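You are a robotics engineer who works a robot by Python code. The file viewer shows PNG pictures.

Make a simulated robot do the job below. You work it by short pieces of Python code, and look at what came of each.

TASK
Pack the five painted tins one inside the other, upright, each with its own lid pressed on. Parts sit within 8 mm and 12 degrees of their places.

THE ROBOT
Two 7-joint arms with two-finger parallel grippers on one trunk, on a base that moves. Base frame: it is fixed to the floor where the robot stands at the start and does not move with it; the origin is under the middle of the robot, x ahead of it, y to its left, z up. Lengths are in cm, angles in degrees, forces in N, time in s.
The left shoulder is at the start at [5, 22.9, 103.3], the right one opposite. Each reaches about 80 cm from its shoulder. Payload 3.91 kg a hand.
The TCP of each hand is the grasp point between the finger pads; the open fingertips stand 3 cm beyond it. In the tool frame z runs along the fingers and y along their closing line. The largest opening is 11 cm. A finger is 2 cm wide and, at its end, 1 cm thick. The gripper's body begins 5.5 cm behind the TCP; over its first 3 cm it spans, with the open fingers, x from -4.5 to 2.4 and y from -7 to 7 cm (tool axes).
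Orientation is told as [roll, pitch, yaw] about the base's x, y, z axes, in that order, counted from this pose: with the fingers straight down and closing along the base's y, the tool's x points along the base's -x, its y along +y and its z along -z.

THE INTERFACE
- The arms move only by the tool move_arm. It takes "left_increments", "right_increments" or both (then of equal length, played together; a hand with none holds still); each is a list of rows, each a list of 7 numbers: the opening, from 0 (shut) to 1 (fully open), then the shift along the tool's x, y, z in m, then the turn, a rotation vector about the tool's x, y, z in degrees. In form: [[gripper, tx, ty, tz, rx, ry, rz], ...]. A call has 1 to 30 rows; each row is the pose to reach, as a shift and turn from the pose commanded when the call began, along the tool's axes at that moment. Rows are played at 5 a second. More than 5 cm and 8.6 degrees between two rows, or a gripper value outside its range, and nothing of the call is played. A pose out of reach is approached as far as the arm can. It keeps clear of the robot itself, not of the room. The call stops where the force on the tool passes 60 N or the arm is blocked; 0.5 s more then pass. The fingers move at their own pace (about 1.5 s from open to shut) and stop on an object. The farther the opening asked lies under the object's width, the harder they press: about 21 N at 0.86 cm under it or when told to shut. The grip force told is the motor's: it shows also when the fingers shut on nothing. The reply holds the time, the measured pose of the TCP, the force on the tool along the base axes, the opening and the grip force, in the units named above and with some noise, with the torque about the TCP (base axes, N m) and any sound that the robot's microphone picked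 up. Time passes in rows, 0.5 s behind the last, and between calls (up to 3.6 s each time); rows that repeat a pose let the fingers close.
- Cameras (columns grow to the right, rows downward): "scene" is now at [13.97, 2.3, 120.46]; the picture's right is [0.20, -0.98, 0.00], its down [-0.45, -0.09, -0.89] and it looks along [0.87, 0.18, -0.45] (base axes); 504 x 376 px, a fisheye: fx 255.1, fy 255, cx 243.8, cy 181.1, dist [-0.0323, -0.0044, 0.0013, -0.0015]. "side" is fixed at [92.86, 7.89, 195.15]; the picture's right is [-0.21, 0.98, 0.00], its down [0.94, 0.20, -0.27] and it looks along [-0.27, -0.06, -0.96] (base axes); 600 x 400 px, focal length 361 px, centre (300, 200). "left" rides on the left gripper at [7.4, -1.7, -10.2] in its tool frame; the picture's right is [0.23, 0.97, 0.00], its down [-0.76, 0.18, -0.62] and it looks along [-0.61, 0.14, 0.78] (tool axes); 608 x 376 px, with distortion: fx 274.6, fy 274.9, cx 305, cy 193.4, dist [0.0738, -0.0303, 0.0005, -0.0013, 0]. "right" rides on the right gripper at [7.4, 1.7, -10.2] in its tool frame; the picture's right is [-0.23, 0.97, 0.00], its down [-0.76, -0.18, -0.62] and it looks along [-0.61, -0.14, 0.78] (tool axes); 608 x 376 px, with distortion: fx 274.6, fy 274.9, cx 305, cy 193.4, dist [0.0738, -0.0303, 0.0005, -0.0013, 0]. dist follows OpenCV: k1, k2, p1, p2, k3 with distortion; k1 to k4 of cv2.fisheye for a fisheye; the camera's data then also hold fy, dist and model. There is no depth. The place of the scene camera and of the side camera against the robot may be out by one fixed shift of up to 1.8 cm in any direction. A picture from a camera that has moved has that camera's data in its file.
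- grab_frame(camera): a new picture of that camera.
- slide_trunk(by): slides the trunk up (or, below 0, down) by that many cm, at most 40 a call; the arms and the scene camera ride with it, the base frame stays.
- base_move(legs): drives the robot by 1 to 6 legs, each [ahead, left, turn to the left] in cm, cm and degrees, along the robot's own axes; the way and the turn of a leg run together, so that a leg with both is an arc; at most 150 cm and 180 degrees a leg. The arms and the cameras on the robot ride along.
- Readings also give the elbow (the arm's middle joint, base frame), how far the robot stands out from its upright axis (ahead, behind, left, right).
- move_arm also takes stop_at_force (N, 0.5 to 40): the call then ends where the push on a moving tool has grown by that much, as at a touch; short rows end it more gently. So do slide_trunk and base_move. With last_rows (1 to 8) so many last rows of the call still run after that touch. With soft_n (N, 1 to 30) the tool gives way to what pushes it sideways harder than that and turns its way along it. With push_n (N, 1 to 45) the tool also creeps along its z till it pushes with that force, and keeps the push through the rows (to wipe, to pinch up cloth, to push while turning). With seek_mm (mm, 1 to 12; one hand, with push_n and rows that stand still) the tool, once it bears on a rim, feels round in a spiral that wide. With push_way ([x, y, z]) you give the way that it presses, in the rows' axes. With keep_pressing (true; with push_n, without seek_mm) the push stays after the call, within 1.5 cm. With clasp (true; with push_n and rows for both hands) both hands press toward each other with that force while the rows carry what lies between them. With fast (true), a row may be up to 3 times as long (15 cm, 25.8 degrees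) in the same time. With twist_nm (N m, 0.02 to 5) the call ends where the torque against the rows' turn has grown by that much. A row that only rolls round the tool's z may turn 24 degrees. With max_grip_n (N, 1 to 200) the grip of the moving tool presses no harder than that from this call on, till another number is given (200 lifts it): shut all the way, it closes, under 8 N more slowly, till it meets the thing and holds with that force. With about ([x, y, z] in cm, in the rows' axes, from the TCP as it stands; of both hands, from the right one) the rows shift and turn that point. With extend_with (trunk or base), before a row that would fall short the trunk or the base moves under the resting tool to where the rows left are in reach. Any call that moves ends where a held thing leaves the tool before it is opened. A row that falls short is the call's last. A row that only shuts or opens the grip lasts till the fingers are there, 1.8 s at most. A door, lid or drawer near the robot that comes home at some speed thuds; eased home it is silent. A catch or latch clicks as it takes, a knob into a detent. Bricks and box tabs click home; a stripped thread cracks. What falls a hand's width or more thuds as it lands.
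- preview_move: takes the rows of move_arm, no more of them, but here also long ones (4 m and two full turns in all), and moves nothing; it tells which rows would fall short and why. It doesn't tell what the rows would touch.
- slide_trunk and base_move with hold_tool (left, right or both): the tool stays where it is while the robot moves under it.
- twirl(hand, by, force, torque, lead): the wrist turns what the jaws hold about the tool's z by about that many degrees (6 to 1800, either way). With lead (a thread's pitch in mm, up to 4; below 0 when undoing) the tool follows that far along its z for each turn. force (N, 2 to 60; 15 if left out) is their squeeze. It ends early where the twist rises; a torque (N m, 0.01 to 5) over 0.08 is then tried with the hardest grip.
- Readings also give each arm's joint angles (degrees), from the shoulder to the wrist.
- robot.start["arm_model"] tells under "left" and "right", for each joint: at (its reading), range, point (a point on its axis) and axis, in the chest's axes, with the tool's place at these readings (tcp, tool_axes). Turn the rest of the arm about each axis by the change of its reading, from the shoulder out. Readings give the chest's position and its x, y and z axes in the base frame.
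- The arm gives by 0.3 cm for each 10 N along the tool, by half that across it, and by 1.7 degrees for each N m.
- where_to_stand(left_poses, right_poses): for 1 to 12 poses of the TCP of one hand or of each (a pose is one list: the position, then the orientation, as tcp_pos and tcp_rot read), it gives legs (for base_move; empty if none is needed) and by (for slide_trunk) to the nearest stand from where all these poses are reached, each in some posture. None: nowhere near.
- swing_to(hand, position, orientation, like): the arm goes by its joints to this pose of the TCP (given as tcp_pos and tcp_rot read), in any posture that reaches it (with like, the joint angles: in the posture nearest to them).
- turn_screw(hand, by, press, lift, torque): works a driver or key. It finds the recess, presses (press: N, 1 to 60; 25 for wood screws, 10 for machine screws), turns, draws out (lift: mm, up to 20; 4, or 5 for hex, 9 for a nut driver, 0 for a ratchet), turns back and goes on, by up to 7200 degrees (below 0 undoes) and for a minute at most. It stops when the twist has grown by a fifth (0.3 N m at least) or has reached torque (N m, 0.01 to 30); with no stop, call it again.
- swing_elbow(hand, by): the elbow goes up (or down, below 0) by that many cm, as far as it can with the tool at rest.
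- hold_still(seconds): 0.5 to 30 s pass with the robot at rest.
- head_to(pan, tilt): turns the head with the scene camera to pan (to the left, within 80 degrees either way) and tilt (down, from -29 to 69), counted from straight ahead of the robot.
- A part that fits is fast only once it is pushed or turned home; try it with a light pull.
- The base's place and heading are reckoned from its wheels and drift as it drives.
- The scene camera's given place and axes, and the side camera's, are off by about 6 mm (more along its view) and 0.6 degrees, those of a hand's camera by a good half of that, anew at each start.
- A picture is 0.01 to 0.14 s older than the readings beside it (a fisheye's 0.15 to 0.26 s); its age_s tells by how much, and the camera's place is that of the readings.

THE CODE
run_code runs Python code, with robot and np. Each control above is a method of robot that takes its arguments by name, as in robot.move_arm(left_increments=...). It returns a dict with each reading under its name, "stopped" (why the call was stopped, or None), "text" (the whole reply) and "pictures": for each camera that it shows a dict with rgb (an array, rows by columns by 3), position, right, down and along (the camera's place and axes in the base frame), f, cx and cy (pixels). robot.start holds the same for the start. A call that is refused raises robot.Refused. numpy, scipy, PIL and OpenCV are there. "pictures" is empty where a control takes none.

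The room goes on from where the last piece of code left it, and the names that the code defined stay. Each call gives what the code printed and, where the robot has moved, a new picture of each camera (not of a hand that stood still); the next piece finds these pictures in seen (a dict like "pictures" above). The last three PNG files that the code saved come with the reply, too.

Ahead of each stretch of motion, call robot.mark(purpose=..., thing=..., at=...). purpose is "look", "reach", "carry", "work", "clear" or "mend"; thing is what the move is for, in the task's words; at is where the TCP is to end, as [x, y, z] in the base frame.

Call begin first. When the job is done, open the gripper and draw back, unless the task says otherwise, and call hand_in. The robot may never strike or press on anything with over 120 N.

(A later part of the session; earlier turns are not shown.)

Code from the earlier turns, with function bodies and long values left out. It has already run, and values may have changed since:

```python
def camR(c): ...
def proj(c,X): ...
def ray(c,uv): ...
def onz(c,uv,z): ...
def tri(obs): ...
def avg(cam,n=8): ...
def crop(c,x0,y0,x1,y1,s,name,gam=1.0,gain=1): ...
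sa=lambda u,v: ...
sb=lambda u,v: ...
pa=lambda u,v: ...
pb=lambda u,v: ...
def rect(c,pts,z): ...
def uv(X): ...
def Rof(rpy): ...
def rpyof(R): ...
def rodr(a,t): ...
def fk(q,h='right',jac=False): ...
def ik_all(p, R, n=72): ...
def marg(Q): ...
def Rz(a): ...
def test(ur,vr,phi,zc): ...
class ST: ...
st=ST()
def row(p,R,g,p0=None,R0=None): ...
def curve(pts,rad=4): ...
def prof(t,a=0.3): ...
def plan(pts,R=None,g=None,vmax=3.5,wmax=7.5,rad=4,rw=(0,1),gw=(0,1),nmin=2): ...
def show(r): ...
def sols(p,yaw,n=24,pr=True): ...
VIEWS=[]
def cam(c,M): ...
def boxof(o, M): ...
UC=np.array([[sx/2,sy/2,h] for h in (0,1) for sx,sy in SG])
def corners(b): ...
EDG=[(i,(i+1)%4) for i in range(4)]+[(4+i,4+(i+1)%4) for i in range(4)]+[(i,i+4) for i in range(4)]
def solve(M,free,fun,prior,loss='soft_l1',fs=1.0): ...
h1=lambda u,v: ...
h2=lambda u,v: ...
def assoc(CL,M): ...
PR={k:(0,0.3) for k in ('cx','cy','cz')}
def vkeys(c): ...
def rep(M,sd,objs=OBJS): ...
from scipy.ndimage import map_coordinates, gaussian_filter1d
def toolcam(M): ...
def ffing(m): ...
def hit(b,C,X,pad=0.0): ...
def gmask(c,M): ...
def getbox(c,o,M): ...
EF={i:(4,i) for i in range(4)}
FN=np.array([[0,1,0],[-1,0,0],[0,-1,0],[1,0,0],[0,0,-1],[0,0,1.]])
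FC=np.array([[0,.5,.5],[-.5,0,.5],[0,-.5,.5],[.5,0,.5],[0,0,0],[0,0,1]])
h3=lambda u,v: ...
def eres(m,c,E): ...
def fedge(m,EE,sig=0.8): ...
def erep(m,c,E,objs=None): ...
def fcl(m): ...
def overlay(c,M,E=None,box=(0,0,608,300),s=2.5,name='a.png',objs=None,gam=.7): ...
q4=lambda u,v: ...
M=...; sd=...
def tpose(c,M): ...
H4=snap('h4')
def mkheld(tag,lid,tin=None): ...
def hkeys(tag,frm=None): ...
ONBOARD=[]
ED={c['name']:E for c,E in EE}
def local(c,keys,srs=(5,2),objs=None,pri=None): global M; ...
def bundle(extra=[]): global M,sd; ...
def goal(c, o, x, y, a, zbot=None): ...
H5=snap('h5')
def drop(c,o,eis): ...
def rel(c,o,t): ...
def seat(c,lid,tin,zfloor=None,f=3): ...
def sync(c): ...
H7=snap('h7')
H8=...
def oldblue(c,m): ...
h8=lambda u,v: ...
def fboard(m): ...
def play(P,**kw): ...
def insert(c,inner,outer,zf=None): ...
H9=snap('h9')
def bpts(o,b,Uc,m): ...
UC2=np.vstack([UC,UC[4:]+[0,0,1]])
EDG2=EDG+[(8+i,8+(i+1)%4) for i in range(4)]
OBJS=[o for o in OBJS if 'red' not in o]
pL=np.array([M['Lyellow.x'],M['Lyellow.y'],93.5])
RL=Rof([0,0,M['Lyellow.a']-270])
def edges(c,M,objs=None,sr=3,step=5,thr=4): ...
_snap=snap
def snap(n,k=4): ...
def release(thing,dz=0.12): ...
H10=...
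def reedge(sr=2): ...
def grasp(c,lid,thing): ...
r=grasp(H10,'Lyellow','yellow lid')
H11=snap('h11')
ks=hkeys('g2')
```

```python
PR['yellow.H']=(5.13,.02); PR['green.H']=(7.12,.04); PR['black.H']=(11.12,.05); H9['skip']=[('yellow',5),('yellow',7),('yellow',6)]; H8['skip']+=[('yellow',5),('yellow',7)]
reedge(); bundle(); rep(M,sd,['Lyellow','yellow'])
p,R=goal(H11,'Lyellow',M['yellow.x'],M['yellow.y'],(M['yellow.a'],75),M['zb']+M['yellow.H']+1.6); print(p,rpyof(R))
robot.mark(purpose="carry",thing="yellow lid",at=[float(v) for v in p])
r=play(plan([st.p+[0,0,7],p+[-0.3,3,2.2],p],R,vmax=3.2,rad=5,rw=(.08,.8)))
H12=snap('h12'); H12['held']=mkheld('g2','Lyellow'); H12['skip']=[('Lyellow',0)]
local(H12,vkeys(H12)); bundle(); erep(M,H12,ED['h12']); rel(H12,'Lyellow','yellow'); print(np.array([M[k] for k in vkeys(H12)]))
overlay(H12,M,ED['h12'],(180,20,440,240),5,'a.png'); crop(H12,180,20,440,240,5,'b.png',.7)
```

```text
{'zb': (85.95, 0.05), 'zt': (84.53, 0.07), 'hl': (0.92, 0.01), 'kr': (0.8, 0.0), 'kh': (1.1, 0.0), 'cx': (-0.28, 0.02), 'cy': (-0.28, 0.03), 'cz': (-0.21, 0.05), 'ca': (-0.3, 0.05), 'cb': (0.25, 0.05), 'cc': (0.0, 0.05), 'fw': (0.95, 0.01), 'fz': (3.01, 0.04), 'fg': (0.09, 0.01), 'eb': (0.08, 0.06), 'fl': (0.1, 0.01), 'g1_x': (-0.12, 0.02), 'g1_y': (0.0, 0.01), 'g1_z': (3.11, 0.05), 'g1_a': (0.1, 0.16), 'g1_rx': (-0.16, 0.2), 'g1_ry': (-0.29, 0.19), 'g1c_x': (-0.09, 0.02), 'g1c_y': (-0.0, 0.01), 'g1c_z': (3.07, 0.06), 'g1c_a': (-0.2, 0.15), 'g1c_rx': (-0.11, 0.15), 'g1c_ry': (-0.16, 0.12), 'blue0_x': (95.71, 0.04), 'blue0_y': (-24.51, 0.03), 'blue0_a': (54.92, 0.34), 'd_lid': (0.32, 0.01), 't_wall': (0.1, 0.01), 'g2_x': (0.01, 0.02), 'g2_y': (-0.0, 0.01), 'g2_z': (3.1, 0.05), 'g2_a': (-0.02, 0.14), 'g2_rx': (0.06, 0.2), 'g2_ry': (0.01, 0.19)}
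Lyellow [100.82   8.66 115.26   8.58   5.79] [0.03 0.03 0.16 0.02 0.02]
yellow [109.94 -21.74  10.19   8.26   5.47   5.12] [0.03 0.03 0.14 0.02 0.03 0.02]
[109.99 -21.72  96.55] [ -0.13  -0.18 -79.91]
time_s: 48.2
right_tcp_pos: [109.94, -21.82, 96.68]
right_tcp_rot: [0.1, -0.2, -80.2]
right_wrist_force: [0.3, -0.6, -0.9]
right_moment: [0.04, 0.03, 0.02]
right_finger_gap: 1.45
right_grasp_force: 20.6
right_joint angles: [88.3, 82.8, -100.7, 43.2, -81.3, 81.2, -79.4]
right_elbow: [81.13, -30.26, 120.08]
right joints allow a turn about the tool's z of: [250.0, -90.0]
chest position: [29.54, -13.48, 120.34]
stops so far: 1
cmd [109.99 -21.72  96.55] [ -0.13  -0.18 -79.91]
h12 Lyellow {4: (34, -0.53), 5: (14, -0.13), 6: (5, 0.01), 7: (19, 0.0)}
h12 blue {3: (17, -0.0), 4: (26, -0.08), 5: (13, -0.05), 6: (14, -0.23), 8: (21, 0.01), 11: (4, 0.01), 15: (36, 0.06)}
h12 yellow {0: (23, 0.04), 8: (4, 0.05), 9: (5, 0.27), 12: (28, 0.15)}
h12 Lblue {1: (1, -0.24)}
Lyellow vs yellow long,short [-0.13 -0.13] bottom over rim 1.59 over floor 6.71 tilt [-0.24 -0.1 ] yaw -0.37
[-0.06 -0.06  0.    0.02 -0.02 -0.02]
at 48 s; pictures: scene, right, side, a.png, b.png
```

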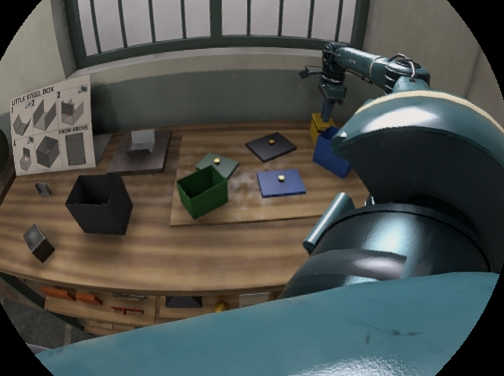

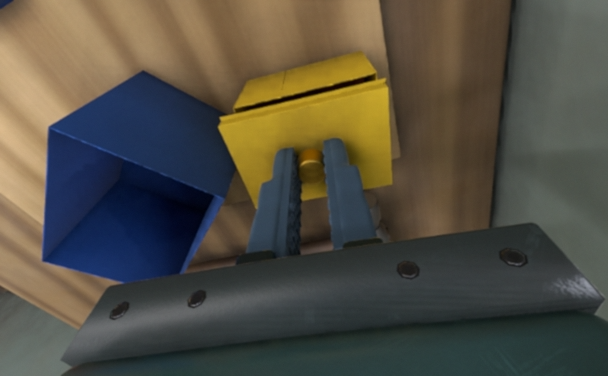

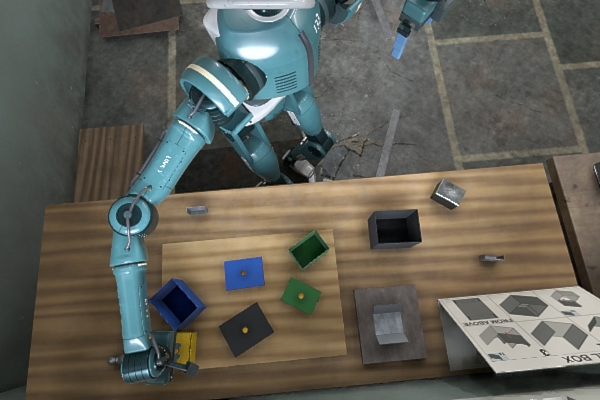

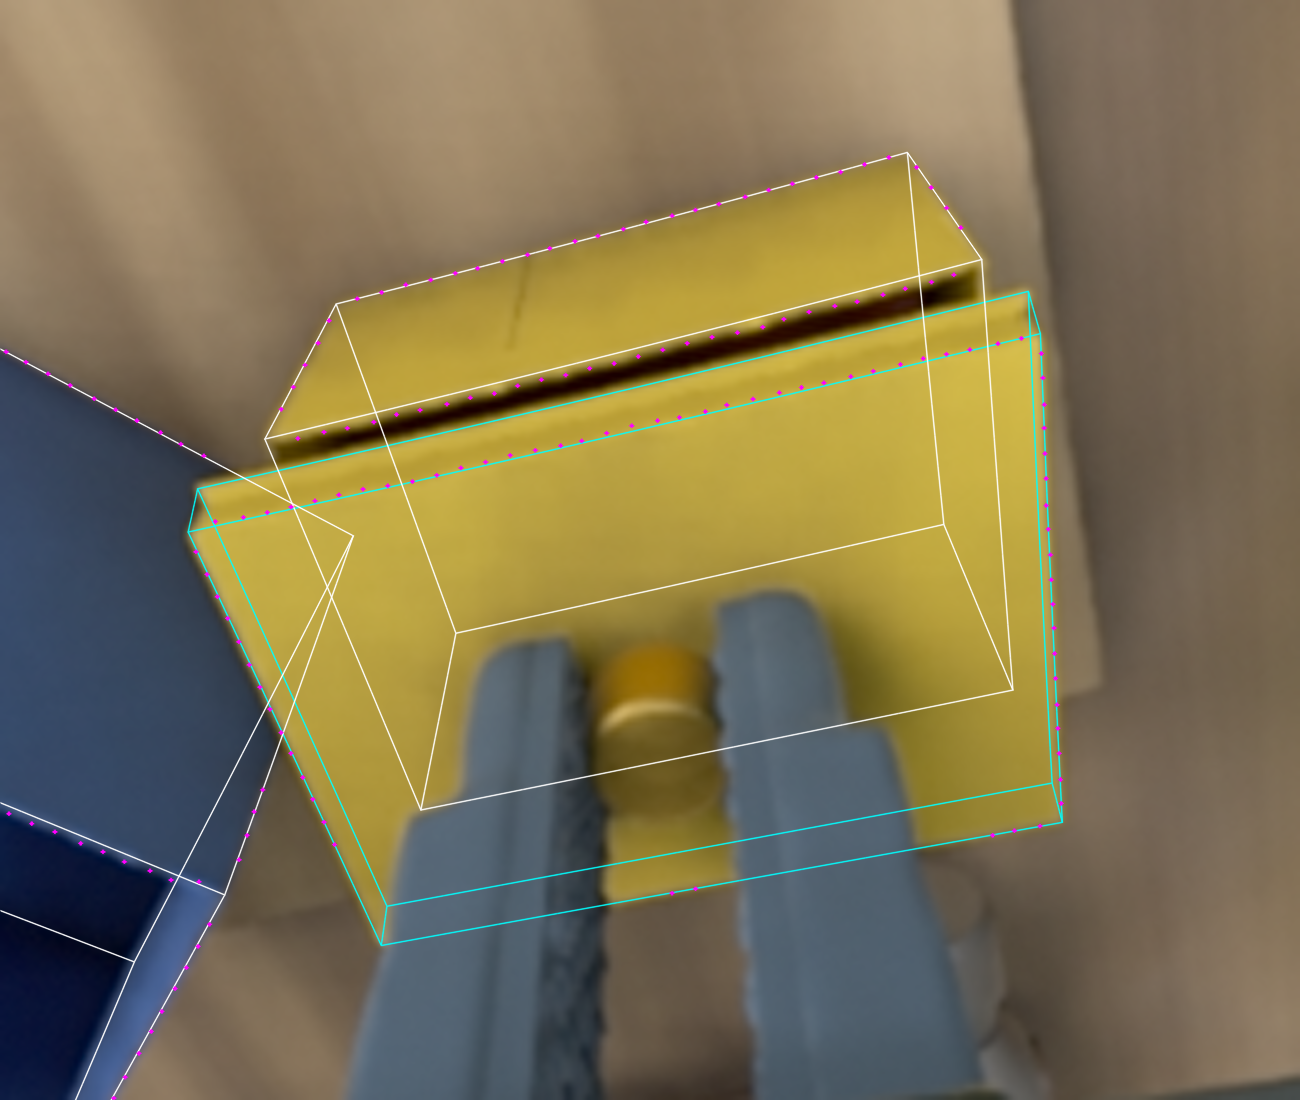

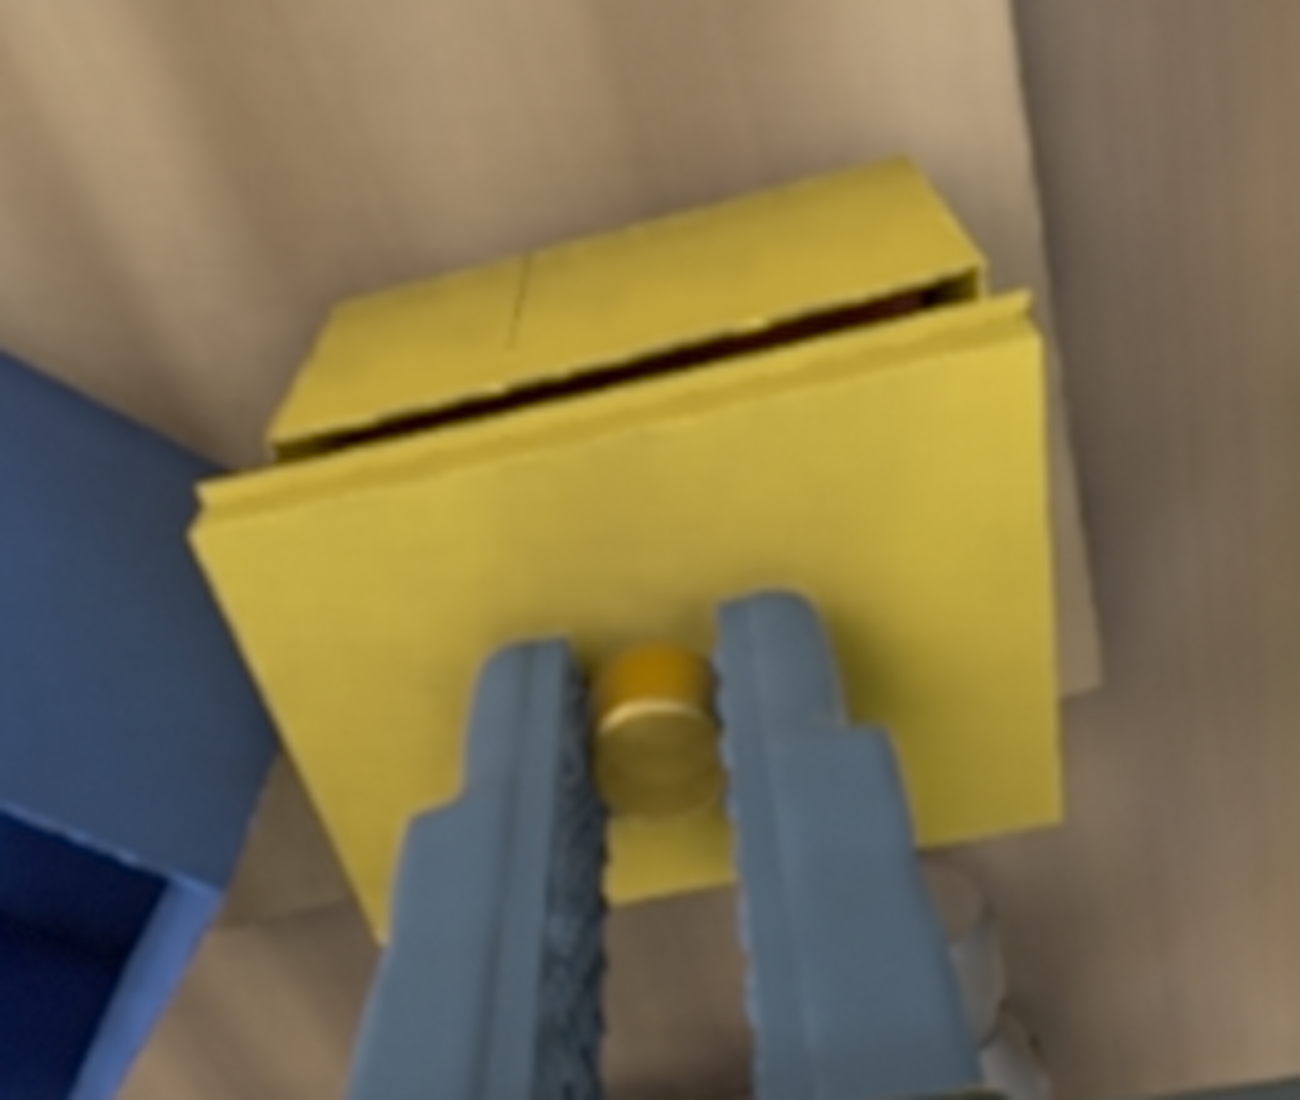

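```python
def seat(c,lid,tin,zfloor=None,push=16,n=7):
    rim=(M['zb'] if zfloor is None else zfloor)+M[tin+'.H']
    p,R=goal(c,lid,M[tin+'.x'],M[tin+'.y'],M[tin+'.a'],rim); print('rim-level tcp',p,rpyof(R),'home z',p[2]-0.8)
    robot.mark(purpose="carry",thing=tin+" lid",at=[float(p[0]),float(p[1]),float(p[2]+0.1)])
    st.goal=(p,R); h=st.p[2]-p[2]
    r=play([(p+[0,0,d],R,0.0) for d in (h*.8,h*.5,h*.25,0.1)],stop_at_force=4)
    if r['stopped']: return r
    robot.mark(purpose="work",thing=tin+" lid",at=[float(p[0]),float(p[1]),float(p[2]-0.8)])
    return play([(st.p,st.R,0.0)]*n,push_n=push)
def check(name,tag,frm,lid,tin):
    c=snap(name); c['held']=mkheld(tag,lid); c['skip']=[(lid,0)]; ks=hkeys(tag,frm); local(c,vkeys(c)+ks); rel(c,lid,tin); erep(M,c,ED[name],[lid,tin]); del ED[name]; print(np.array([M[k] for k in ks]))
    return c
r=seat(H12,'Lyellow','yellow'); H13=check('h13','g2b','g2','Lyellow','yellow'); crop(H13,180,20,440,240,5,'b.png',.7)
```

```text
rim-level tcp [110.1  -21.59  94.97] [ -0.23   0.06 -79.53] home z 94.1657959416525
time_s: 49.5
right_tcp_pos: [110.04, -21.61, 95.17]
right_tcp_rot: [0.2, -0.3, -79.7]
right_wrist_force: [0.1, -0.5, -0.3]
right_moment: [-0.03, 0.0, -0.01]
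right_finger_gap: 1.45
right_grasp_force: 21.2
right_joint angles: [85.5, 81.8, -101.4, 42.1, -78.8, 78.8, -80.3]
right_elbow: [81.28, -29.67, 119.33]
right joints allow a turn about the tool's z of: [250.0, -90.0]
chest position: [29.54, -13.47, 120.34]
stops so far: 1
cmd [110.1  -21.59  95.07] [ -0.23   0.06 -79.53]
time_s: 51.1
right_tcp_pos: [110.07, -21.76, 94.23]
right_tcp_rot: [0.2, 0.1, -79.9]
right_wrist_force: [0.7, -0.6, 16.3]
right_mean force: [0.67, -0.49, 8.84]
right_moment: [-0.07, 0.01, 0.02]
right_finger_gap: 1.45
right_grasp_force: 20.8
right_joint angles: [83.0, 80.7, -101.6, 40.0, -76.3, 77.3, -81.6]
right_elbow: [81.81, -29.31, 119.01]
right joints allow a turn about the tool's z of: [250.0, -90.0]
chest position: [29.2, -13.57, 120.25]
heard: snap
stops so far: 1
cmd [110.1  -21.59  93.87] [ -0.23   0.06 -79.53]
Lyellow vs yellow long,short [-0.05  0.05] bottom over rim -0.79 over floor 4.33 tilt [-0.15 -0.29] yaw -0.10
h13 Lyellow {4: (34, 0.0), 5: (14, -0.02), 6: (4, -0.13), 7: (19, -0.01)}
h13 yellow {0: (25, -0.32), 8: (3, 0.46), 9: (3, -0.55)}
[ 0.05 -0.02  3.08 -0.03  0.06 -0.09]
at 51 s; pictures: scene, right, side, b.png
```

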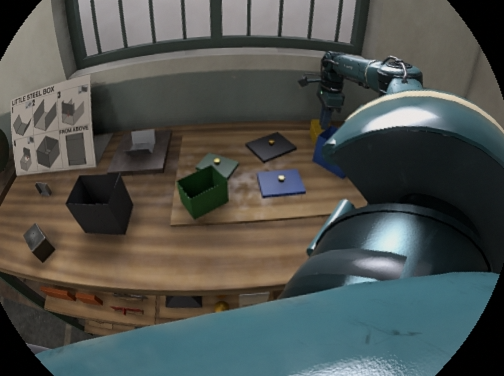

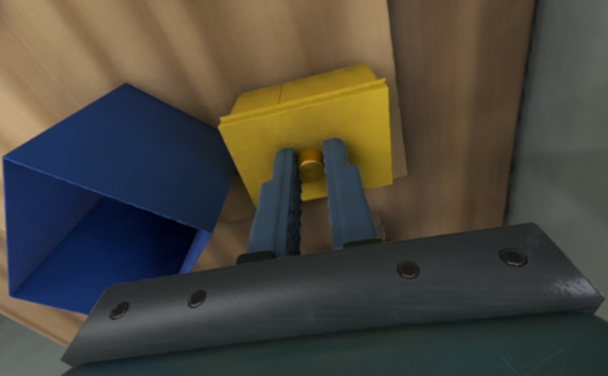

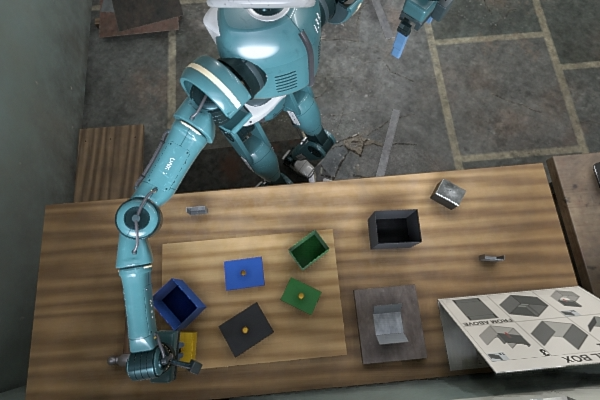

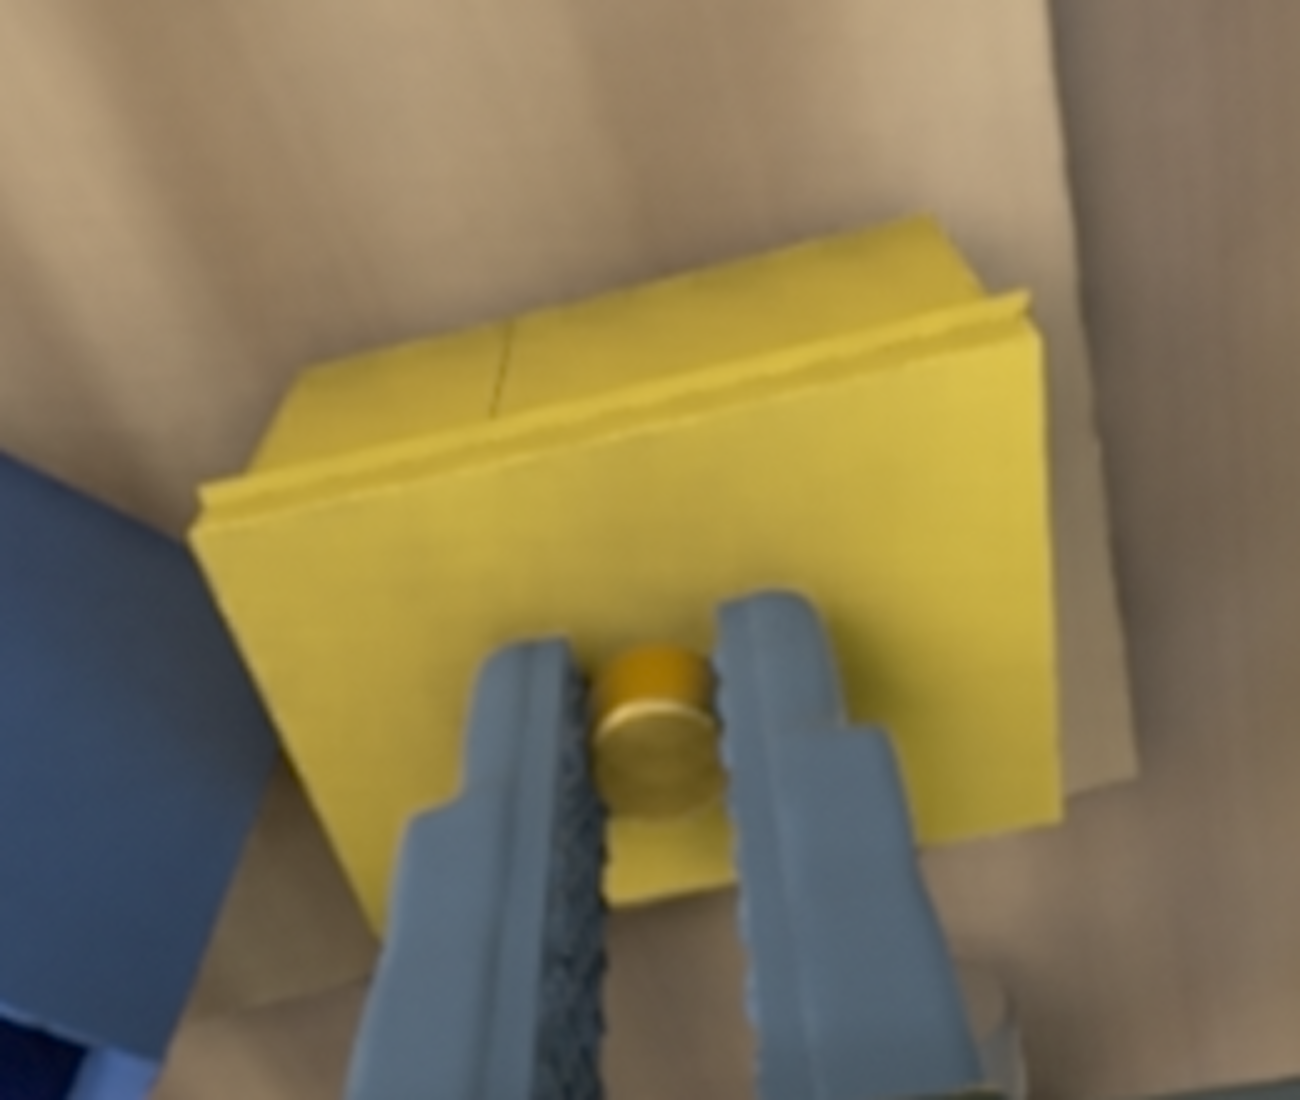

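```python
def lift(name,tag,lid,tin,dz=2.5):
    robot.mark(purpose="carry",thing=tin+" tin with its lid",at=[float(v) for v in st.p+[0,0,dz]])
    r=play(plan([st.p+[0,0,dz]],vmax=1.0))
    c=snap(name); c['held']=mkheld(tag,lid,tin); c['skip']=[(lid,0)]; ks=hkeys(tag)
    for k in ks[4:]: PR[k]=(M[k],.15)
    local(c,vkeys(c)+ks,srs=(3,2)); erep(M,c,ED[name]); print('offset',tpose(c,M)[0]-st.p)
    e=eres(M,c,ED[name]).get(tin,np.zeros(0))
    return c,(not r['stopped']) and (np.abs(e)<0.8).sum()>18
H14,ok=lift('h14','g2b','Lyellow','yellow'); print(ok); overlay(H14,M,ED['h14'],(180,20,440,240),4,'b.png')
if ok:
    p,R=goal(H14,'yellow',M['green.x'],M['green.y'],(M['green.a'],-53),96.8); print(p,rpyof(R))
    P=plan([[109.9,-20.5,102],[106,-8,105.5],p],R,vmax=3.0,rad=8,rw=(.25,1)); t=robot.preview_move(right_increments=[row(*x) for x in P]+[row(p-[0,0,11],R,0)])['text']; print(len(P),t)
    if 'every row' in t:
        robot.mark(purpose="carry",thing="yellow tin with its lid",at=[float(v) for v in p])
        r=play(P); H15=snap('h15'); H15['held']=mkheld('g2b','Lyellow','yellow'); H15['skip']=[('Lyellow',0)]; overlay(H15,M,None,(100,0,520,260),3.5,'a.png')
```

```text
time_s: 52.4
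right_tcp_pos: [110.12, -21.62, 95.93]
right_tcp_rot: [0.0, 0.0, -79.8]
right_wrist_force: [0.6, -0.2, -3.7]
right_moment: [-0.01, -0.04, 0.01]
right_finger_gap: 1.45
right_grasp_force: 21.4
right_joint angles: [86.2, 81.9, -100.1, 41.8, -80.1, 80.5, -80.4]
right_elbow: [81.31, -29.66, 119.53]
right joints allow a turn about the tool's z of: [250.0, -90.0]
chest position: [29.49, -13.71, 120.42]
stops so far: 1
cmd [110.1  -21.59  96.37] [ -0.23   0.06 -79.53]
h14 Lyellow {4: (34, 0.0), 5: (14, -0.05), 6: (4, -0.13), 7: (19, 0.01)}
h14 blue {3: (16, 0.03), 4: (26, -0.04), 5: (12, 0.08), 6: (12, -0.19), 8: (23, 0.05), 11: (6, -0.11), 15: (37, 0.05)}
h14 yellow {0: (25, -0.06), 8: (3, 0.15), 9: (3, 0.46)}
offset [-0.16 -0.08 -0.38]
True
[ 77.55   7.47 105.51] [  -0.12    0.15 -132.97]
24 every row is in reach
time_s: 57.4
right_tcp_pos: [77.6, 7.6, 105.03]
right_tcp_rot: [0.2, 0.2, -133.1]
right_wrist_force: [-0.1, 0.6, -2.9]
right_moment: [-0.03, 0.03, -0.06]
right_finger_gap: 1.45
right_grasp_force: 22.0
right_joint angles: [100.2, 67.0, -95.1, 110.6, -85.1, 92.7, 57.3]
right_elbow: [82.82, -22.04, 122.37]
right joints allow a turn about the tool's z of: [110.0, -230.0]
chest position: [29.52, -13.53, 120.05]
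stops so far: 1
cmd [ 77.55   7.47 105.51] [  -0.12    0.15 -132.97]
at 57 s; pictures: scene, right, side, b.png, a.png
```

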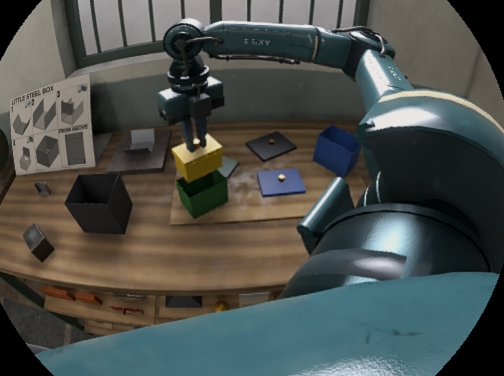

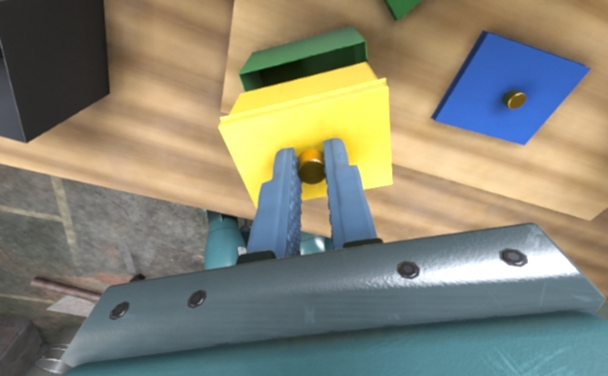

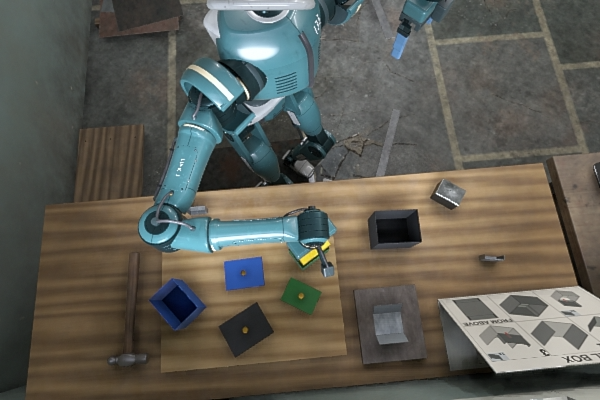

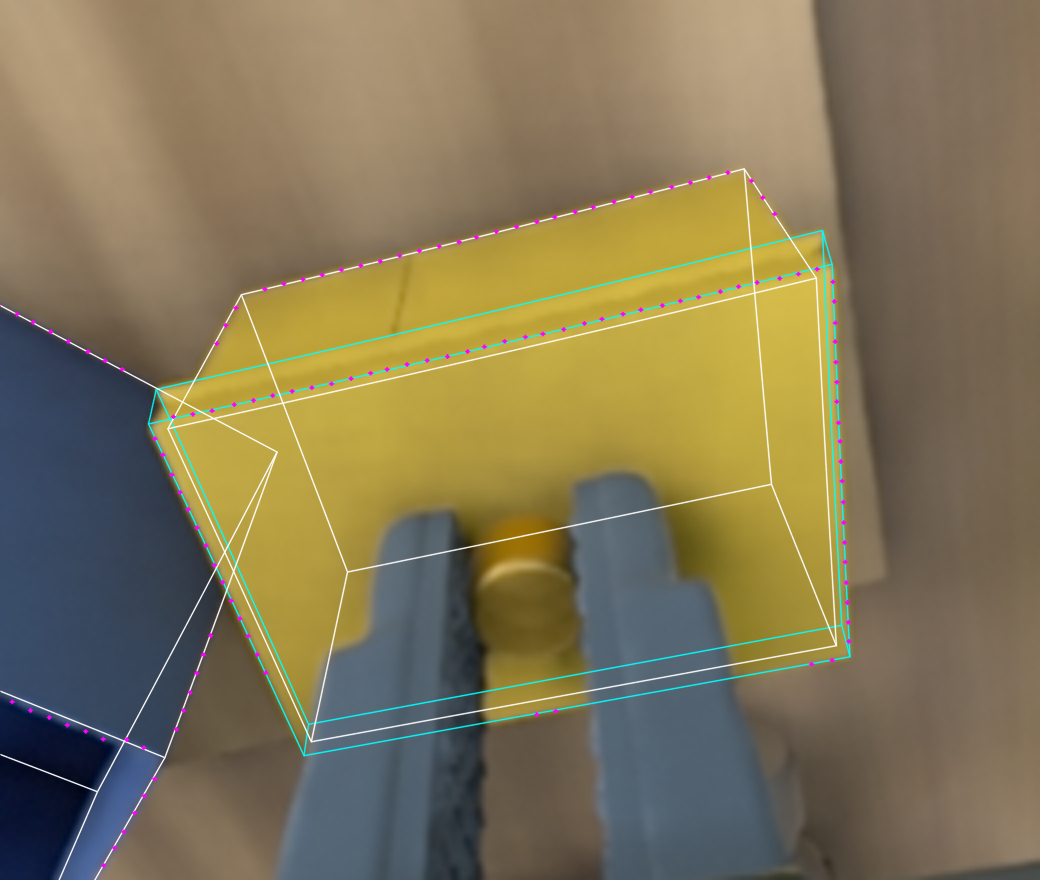

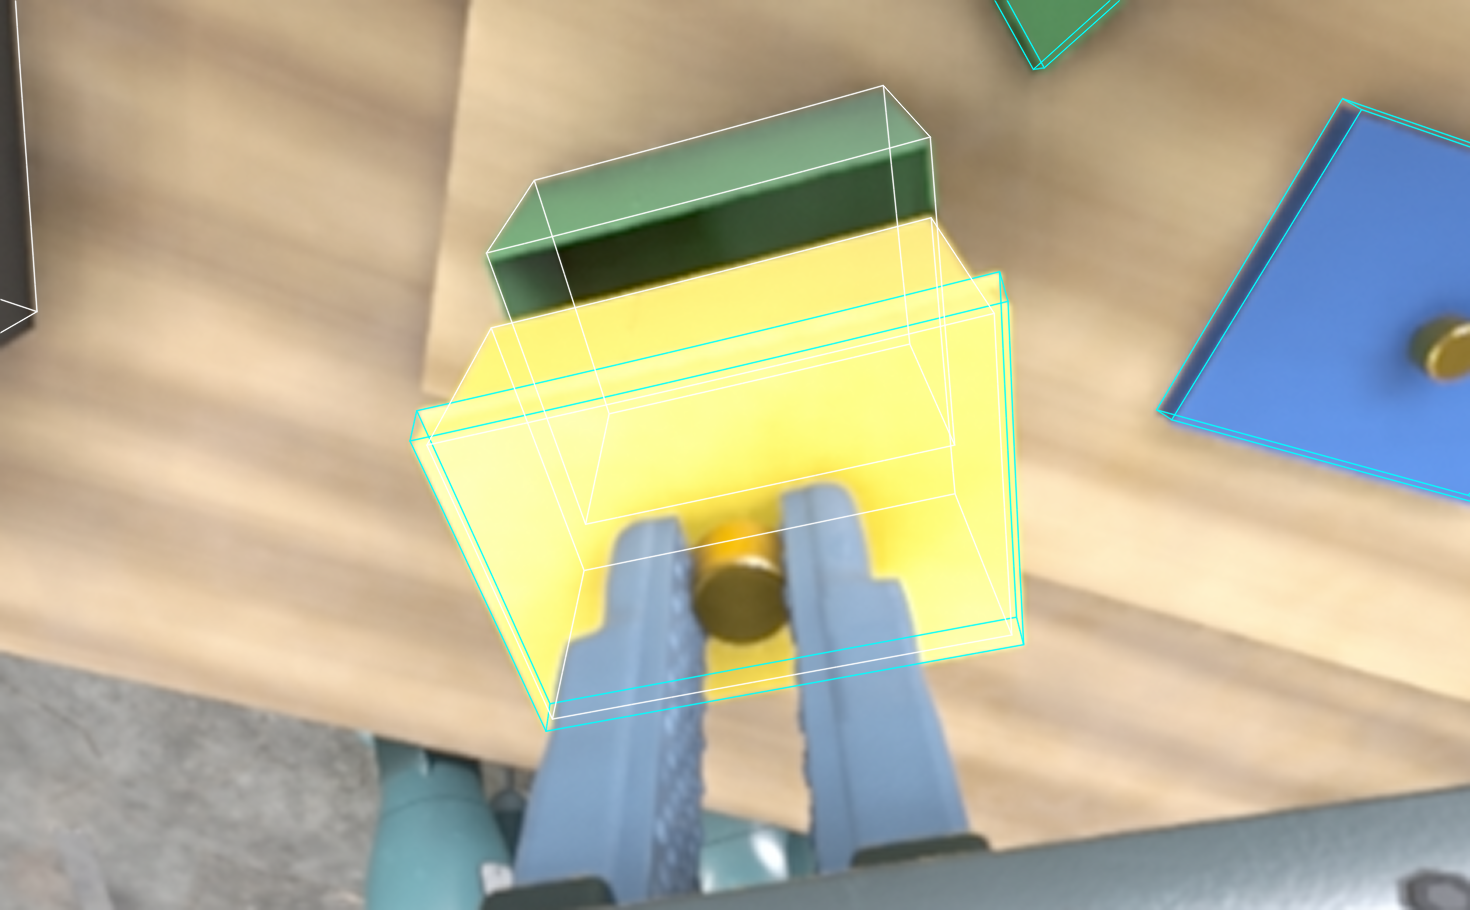

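```python
local(H15,vkeys(H15)+['black.x','black.y','black.a'],srs=(5,2)); bundle(); ED['h15']=edges(H15,M,sr=2); bundle(); rep(M,sd,OBJS); erep(M,H15,ED['h15']); rel(H15,'yellow','green')
def insert(c,inner,outer,w,zf=None):
    zf=M['zb'] if zf is None else zf
    p,R=goal(c,inner,M[outer+'.x'],M[outer+'.y'],M[outer+'.a'],zf+0.1); print('floor tcp',p,rpyof(R)); st.goal=(p,R)
    robot.mark(purpose="carry",thing=inner+" tin with its lid",at=[float(v) for v in p])
    h=st.p[2]-p[2]; e=0.1+0.035*w; n=min(26,int(np.ceil((h-.7)/.5))); zs=list(np.linspace(h,0.7,n+1)[1:])+[0.35,0.1,-e/2,-e]
    P=[]
    for i,z in enumerate(zs):
        k=min(1,(i+1)/3); P.append((np.array([*(st.p[:2]*(1-k)+p[:2]*k),p[2]+z]),R,0.0))
    return play(P,stop_at_force=max(4,w*0.8))
r=insert(H15,'yellow','green',3); H16=snap('h16'); H16['held']=mkheld('g2b','Lyellow','yellow'); H16['objs']=[o for o in OBJS if 'yellow' not in o]
local(H16,vkeys(H16),srs=(4,2)); erep(M,H16,ED['h16']); rel(H16,'yellow','green'); overlay(H16,M,ED['h16'],(160,0,460,250),4.5,'a.png',['green','Lyellow'])
```

```text
{'zb': (85.94, 0.05), 'zt': (84.64, 0.07), 'hl': (0.95, 0.01), 'kr': (0.8, 0.0), 'kh': (1.1, 0.0), 'cx': (-0.29, 0.02), 'cy': (-0.3, 0.03), 'cz': (-0.24, 0.04), 'ca': (-0.27, 0.04), 'cb': (0.23, 0.04), 'cc': (0.04, 0.04), 'fw': (0.95, 0.01), 'fz': (3.02, 0.04), 'fg': (0.1, 0.01), 'eb': (0.06, 0.05), 'fl': (0.08, 0.01), 'g1_x': (-0.09, 0.02), 'g1_y': (0.01, 0.01), 'g1_z': (3.08, 0.05), 'g1_a': (0.15, 0.16), 'g1_rx': (-0.16, 0.2), 'g1_ry': (-0.26, 0.19), 'g1c_x': (-0.07, 0.02), 'g1c_y': (0.0, 0.01), 'g1c_z': (3.04, 0.06), 'g1c_a': (-0.15, 0.15), 'g1c_rx': (-0.1, 0.15), 'g1c_ry': (-0.2, 0.12), 'blue0_x': (95.73, 0.03), 'blue0_y': (-24.51, 0.03), 'blue0_a': (54.93, 0.34), 'd_lid': (0.3, 0.01), 't_wall': (0.09,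 0.01), 'g2_x': (0.03, 0.02), 'g2_y': (-0.01, 0.01), 'g2_z': (3.1, 0.05), 'g2_a': (0.04, 0.12), 'g2_rx': (0.02, 0.19), 'g2_ry': (0.02, 0.18), 'g2b_x': (0.07, 0.02), 'g2b_y': (-0.0, 0.01), 'g2b_z': (3.07, 0.05), 'g2b_a': (0.12, 0.11), 'g2b_rx': (0.05, 0.14), 'g2b_ry': (-0.07, 0.1)}
Lblue [ 87.   -10.19 107.93  11.15   8.36] [0.02 0.02 0.08 0.02 0.01]
Lblack [102.13  -6.11 132.65  12.37   9.69] [0.03 0.03 0.11 0.05 0.02]
Lgreen [90.3   7.53 74.96  9.82  7.06] [0.02 0.03 0.17 0.03 0.02]
Lyellow [100.81   8.67 115.38   8.59   5.81] [0.03 0.03 0.16 0.02 0.02]
yellow [109.99 -21.73  10.25   8.28   5.51   5.12] [0.02 0.02 0.11 0.02 0.02 0.02]
green [ 77.42   7.46 136.83   9.51   6.76   7.08] [0.02 0.02 0.13 0.03 0.02 0.03]
blue [ 98.61 -25.49  55.55  10.84   8.06   9.14] [0.02 0.02 0.09 0.02 0.01 0.02]
black [ 67.12  30.81 102.77  12.06   9.39  11.17] [0.05 0.04 0.26 0.05 0.03 0.03]
h15 green {2: (20, 0.01), 5: (3, 0.26), 7: (3, 0.02), 10: (3, -0.28), 11: (4, 0.11), 14: (25, 0.12)}
h15 black {1: (18, 0.25), 4: (4, -1.22), 9: (18, -0.27), 13: (17, 0.0)}
h15 yellow {0: (25, -0.24), 8: (3, -0.2), 9: (3, 0.12)}
h15 Lyellow {4: (31, -0.15), 5: (14, 0.06), 6: (4, -0.09), 7: (19, -0.18)}
h15 Lgreen {0: (4, 0.29), 4: (3, 0.46), 5: (5, -0.15)}
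h15 Lblue {2: (21, 0.76), 3: (20, 0.18), 4: (18, 0.21), 5: (19, -0.07), 7: (20, -0.13)}
yellow vs green long,short [-0.03 -0.2 ] bottom over rim 3.64 over floor 10.72 tilt [ 0.1  -0.38] yaw 0.14
floor tcp [77.44  7.33 94.89] [  -0.5     0.05 -133.11]
time_s: 62.5
right_tcp_pos: [77.49, 7.25, 94.24]
right_tcp_rot: [-0.4, -0.1, -133.1]
right_wrist_force: [0.4, -0.5, -1.4]
right_moment: [-0.08, -0.08, 0.0]
right_finger_gap: 1.45
right_grasp_force: 20.6
right_joint angles: [87.5, 66.8, -99.8, 110.0, -95.0, 78.7, 57.5]
right_elbow: [82.7, -21.5, 119.43]
right joints allow a turn about the tool's z of: [110.0, -230.0]
chest position: [29.5, -13.54, 120.05]
stops so far: 1
cmd [77.44  7.33 94.69] [  -0.5     0.05 -133.11]
h16 Lgreen {0: (7, -0.16), 4: (8, 0.26), 5: (12, -0.29)}
h16 Lblue {2: (5, 1.32), 3: (29, 0.03), 4: (23, 0.09), 7: (30, -0.27)}
h16 black {1: (21, 0.16), 9: (6, -1.12)}
h16 green {2: (30, 0.18), 4: (6, -0.4), 5: (24, -0.12), 7: (20, -0.25), 10: (8, -0.35), 11: (11, 0.31), 14: (43, 0.14)}
yellow vs green long,short [-0.06  0.1 ] bottom over rim -7.08 over floor -0.00 tilt [-0.06  0.06] yaw 0.17
at 63 s; pictures: scene, right, side, a.png
```

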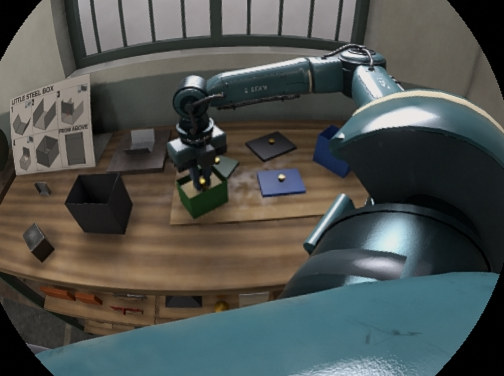

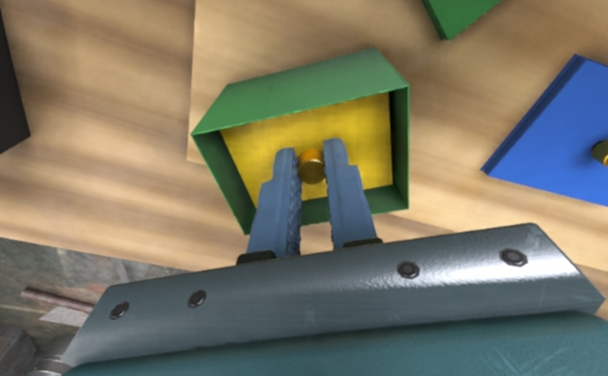

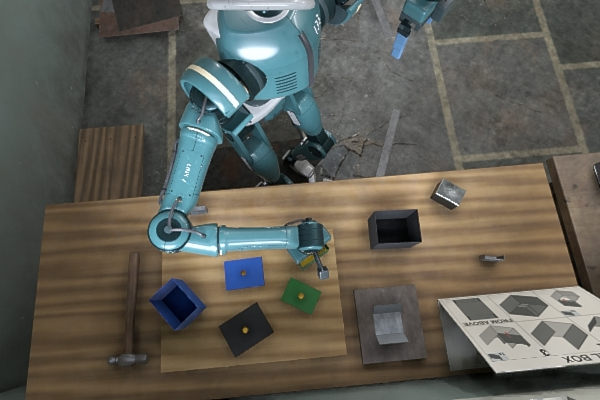

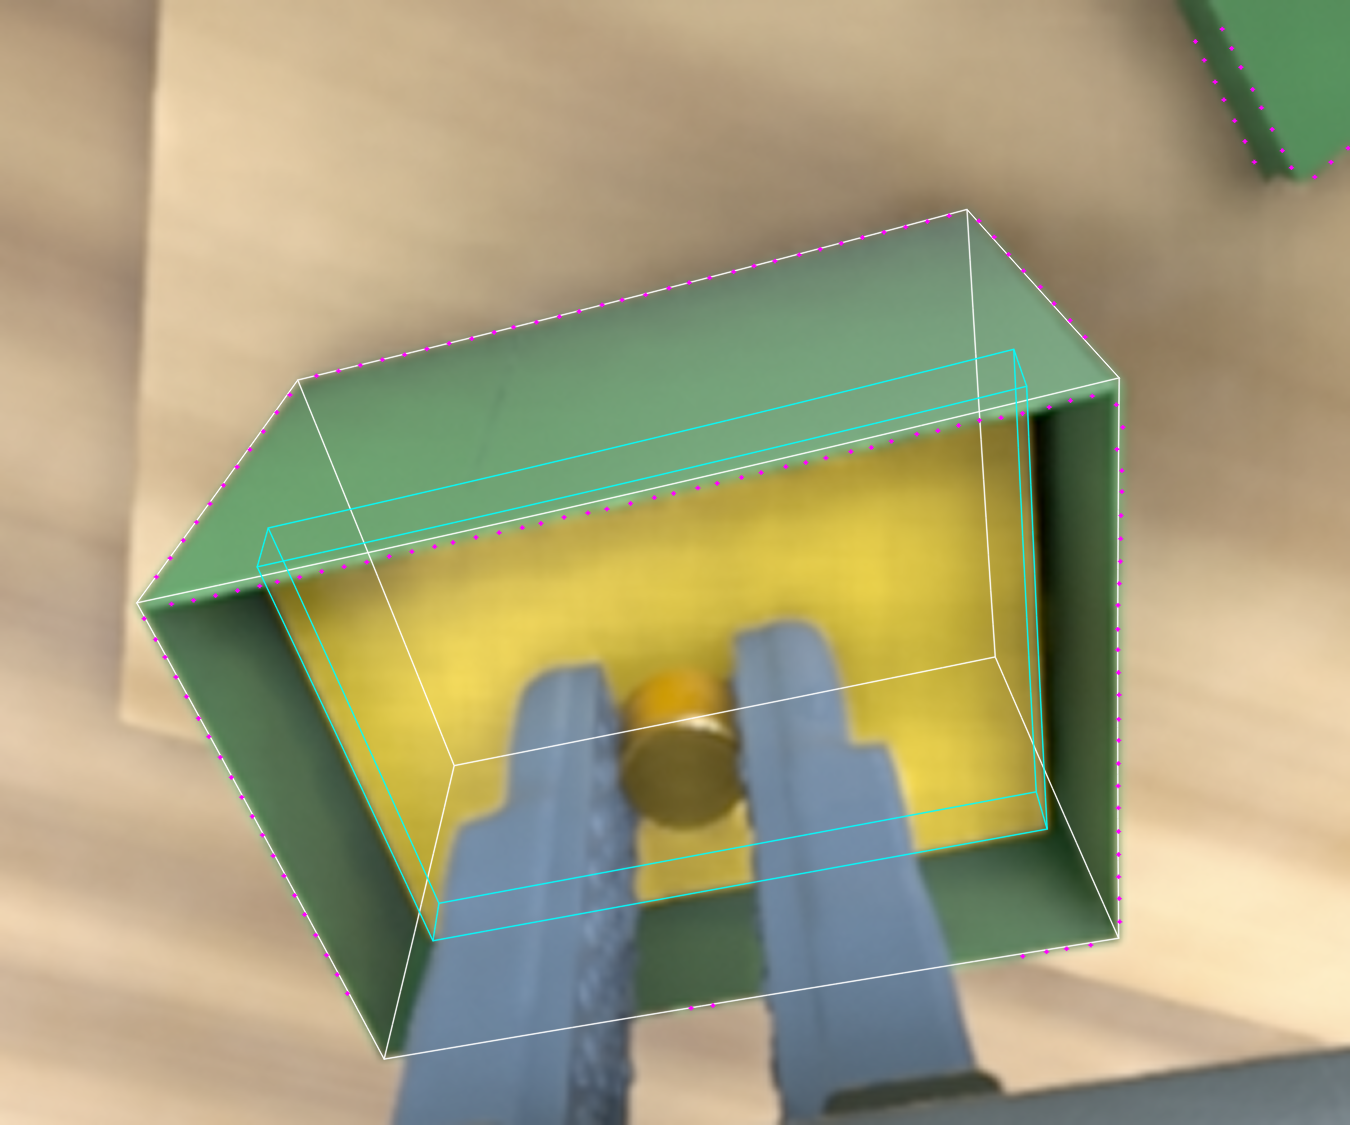

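```python
bundle(); OBJS=[o for o in OBJS if 'yellow' not in o]
st.p=st.p-[0,0,0.4]
r=release("yellow tin with its lid",0.05)
pL=np.array([M['Lgreen.x'],M['Lgreen.y'],93.5]); RL=Rof([0,0,M['Lgreen.a']-270])
if r['right_finger_gap']>2.5:
    robot.mark(purpose="reach",thing="green lid",at=[float(v) for v in pL])
    r=play(plan([st.p+[0,0,6],pL+[-1,0,6],pL],RL,0.3,rad=3.5,rw=(.15,.95)))
    H17=snap('h17'); local(H17,vkeys(H17),srs=(4,2)); erep(M,H17,ED['h17']); overlay(H17,M,ED['h17'],(0,0,608,300),2.5,'a.png')
```

```text
time_s: 63.2
right_tcp_pos: [77.26, 7.41, 94.38]
right_tcp_rot: [-0.4, 0.1, -132.9]
right_wrist_force: [-1.5, 2.1, 3.9]
right_moment: [-0.02, 0.04, 0.01]
right_finger_gap: 2.93
right_grasp_force: 0.0
right_joint angles: [87.4, 66.7, -99.7, 110.0, -95.1, 78.6, 57.6]
right_elbow: [82.67, -21.84, 119.18]
right joints allow a turn about the tool's z of: [110.0, -230.0]
chest position: [29.54, -13.56, 120.11]
stops so far: 1
cmd [77.44  7.33 94.24] [  -0.5     0.05 -133.11]
time_s: 66.5
right_tcp_pos: [90.41, 7.54, 93.36]
right_tcp_rot: [0.0, 0.2, 165.0]
right_wrist_force: [-0.3, 0.7, 1.0]
right_moment: [-0.02, 0.01, 0.01]
right_finger_gap: 3.25
right_grasp_force: 0.1
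right_joint angles: [86.6, 65.1, -99.8, 83.7, -90.2, 77.1, 94.5]
right_elbow: [82.85, -20.91, 119.29]
right joints allow a turn about the tool's z of: [70.0, -260.0]
chest position: [29.47, -13.58, 120.39]
stops so far: 1
cmd [90.3   7.53 93.5 ] [  0.     0.   164.99]
h17 Lgreen {2: (33, -0.2), 4: (9, 0.08), 5: (19, -0.02), 6: (33, 0.23), 7: (16, -0.03)}
h17 Lblue {2: (14, -0.1), 3: (21, -0.33), 4: (11, -0.23), 6: (16, -0.1), 7: (20, 0.06)}
h17 green {1: (5, -0.63), 2: (6, 0.37), 9: (4, -0.95)}
at 67 s; pictures: scene, right, side, a.png
```

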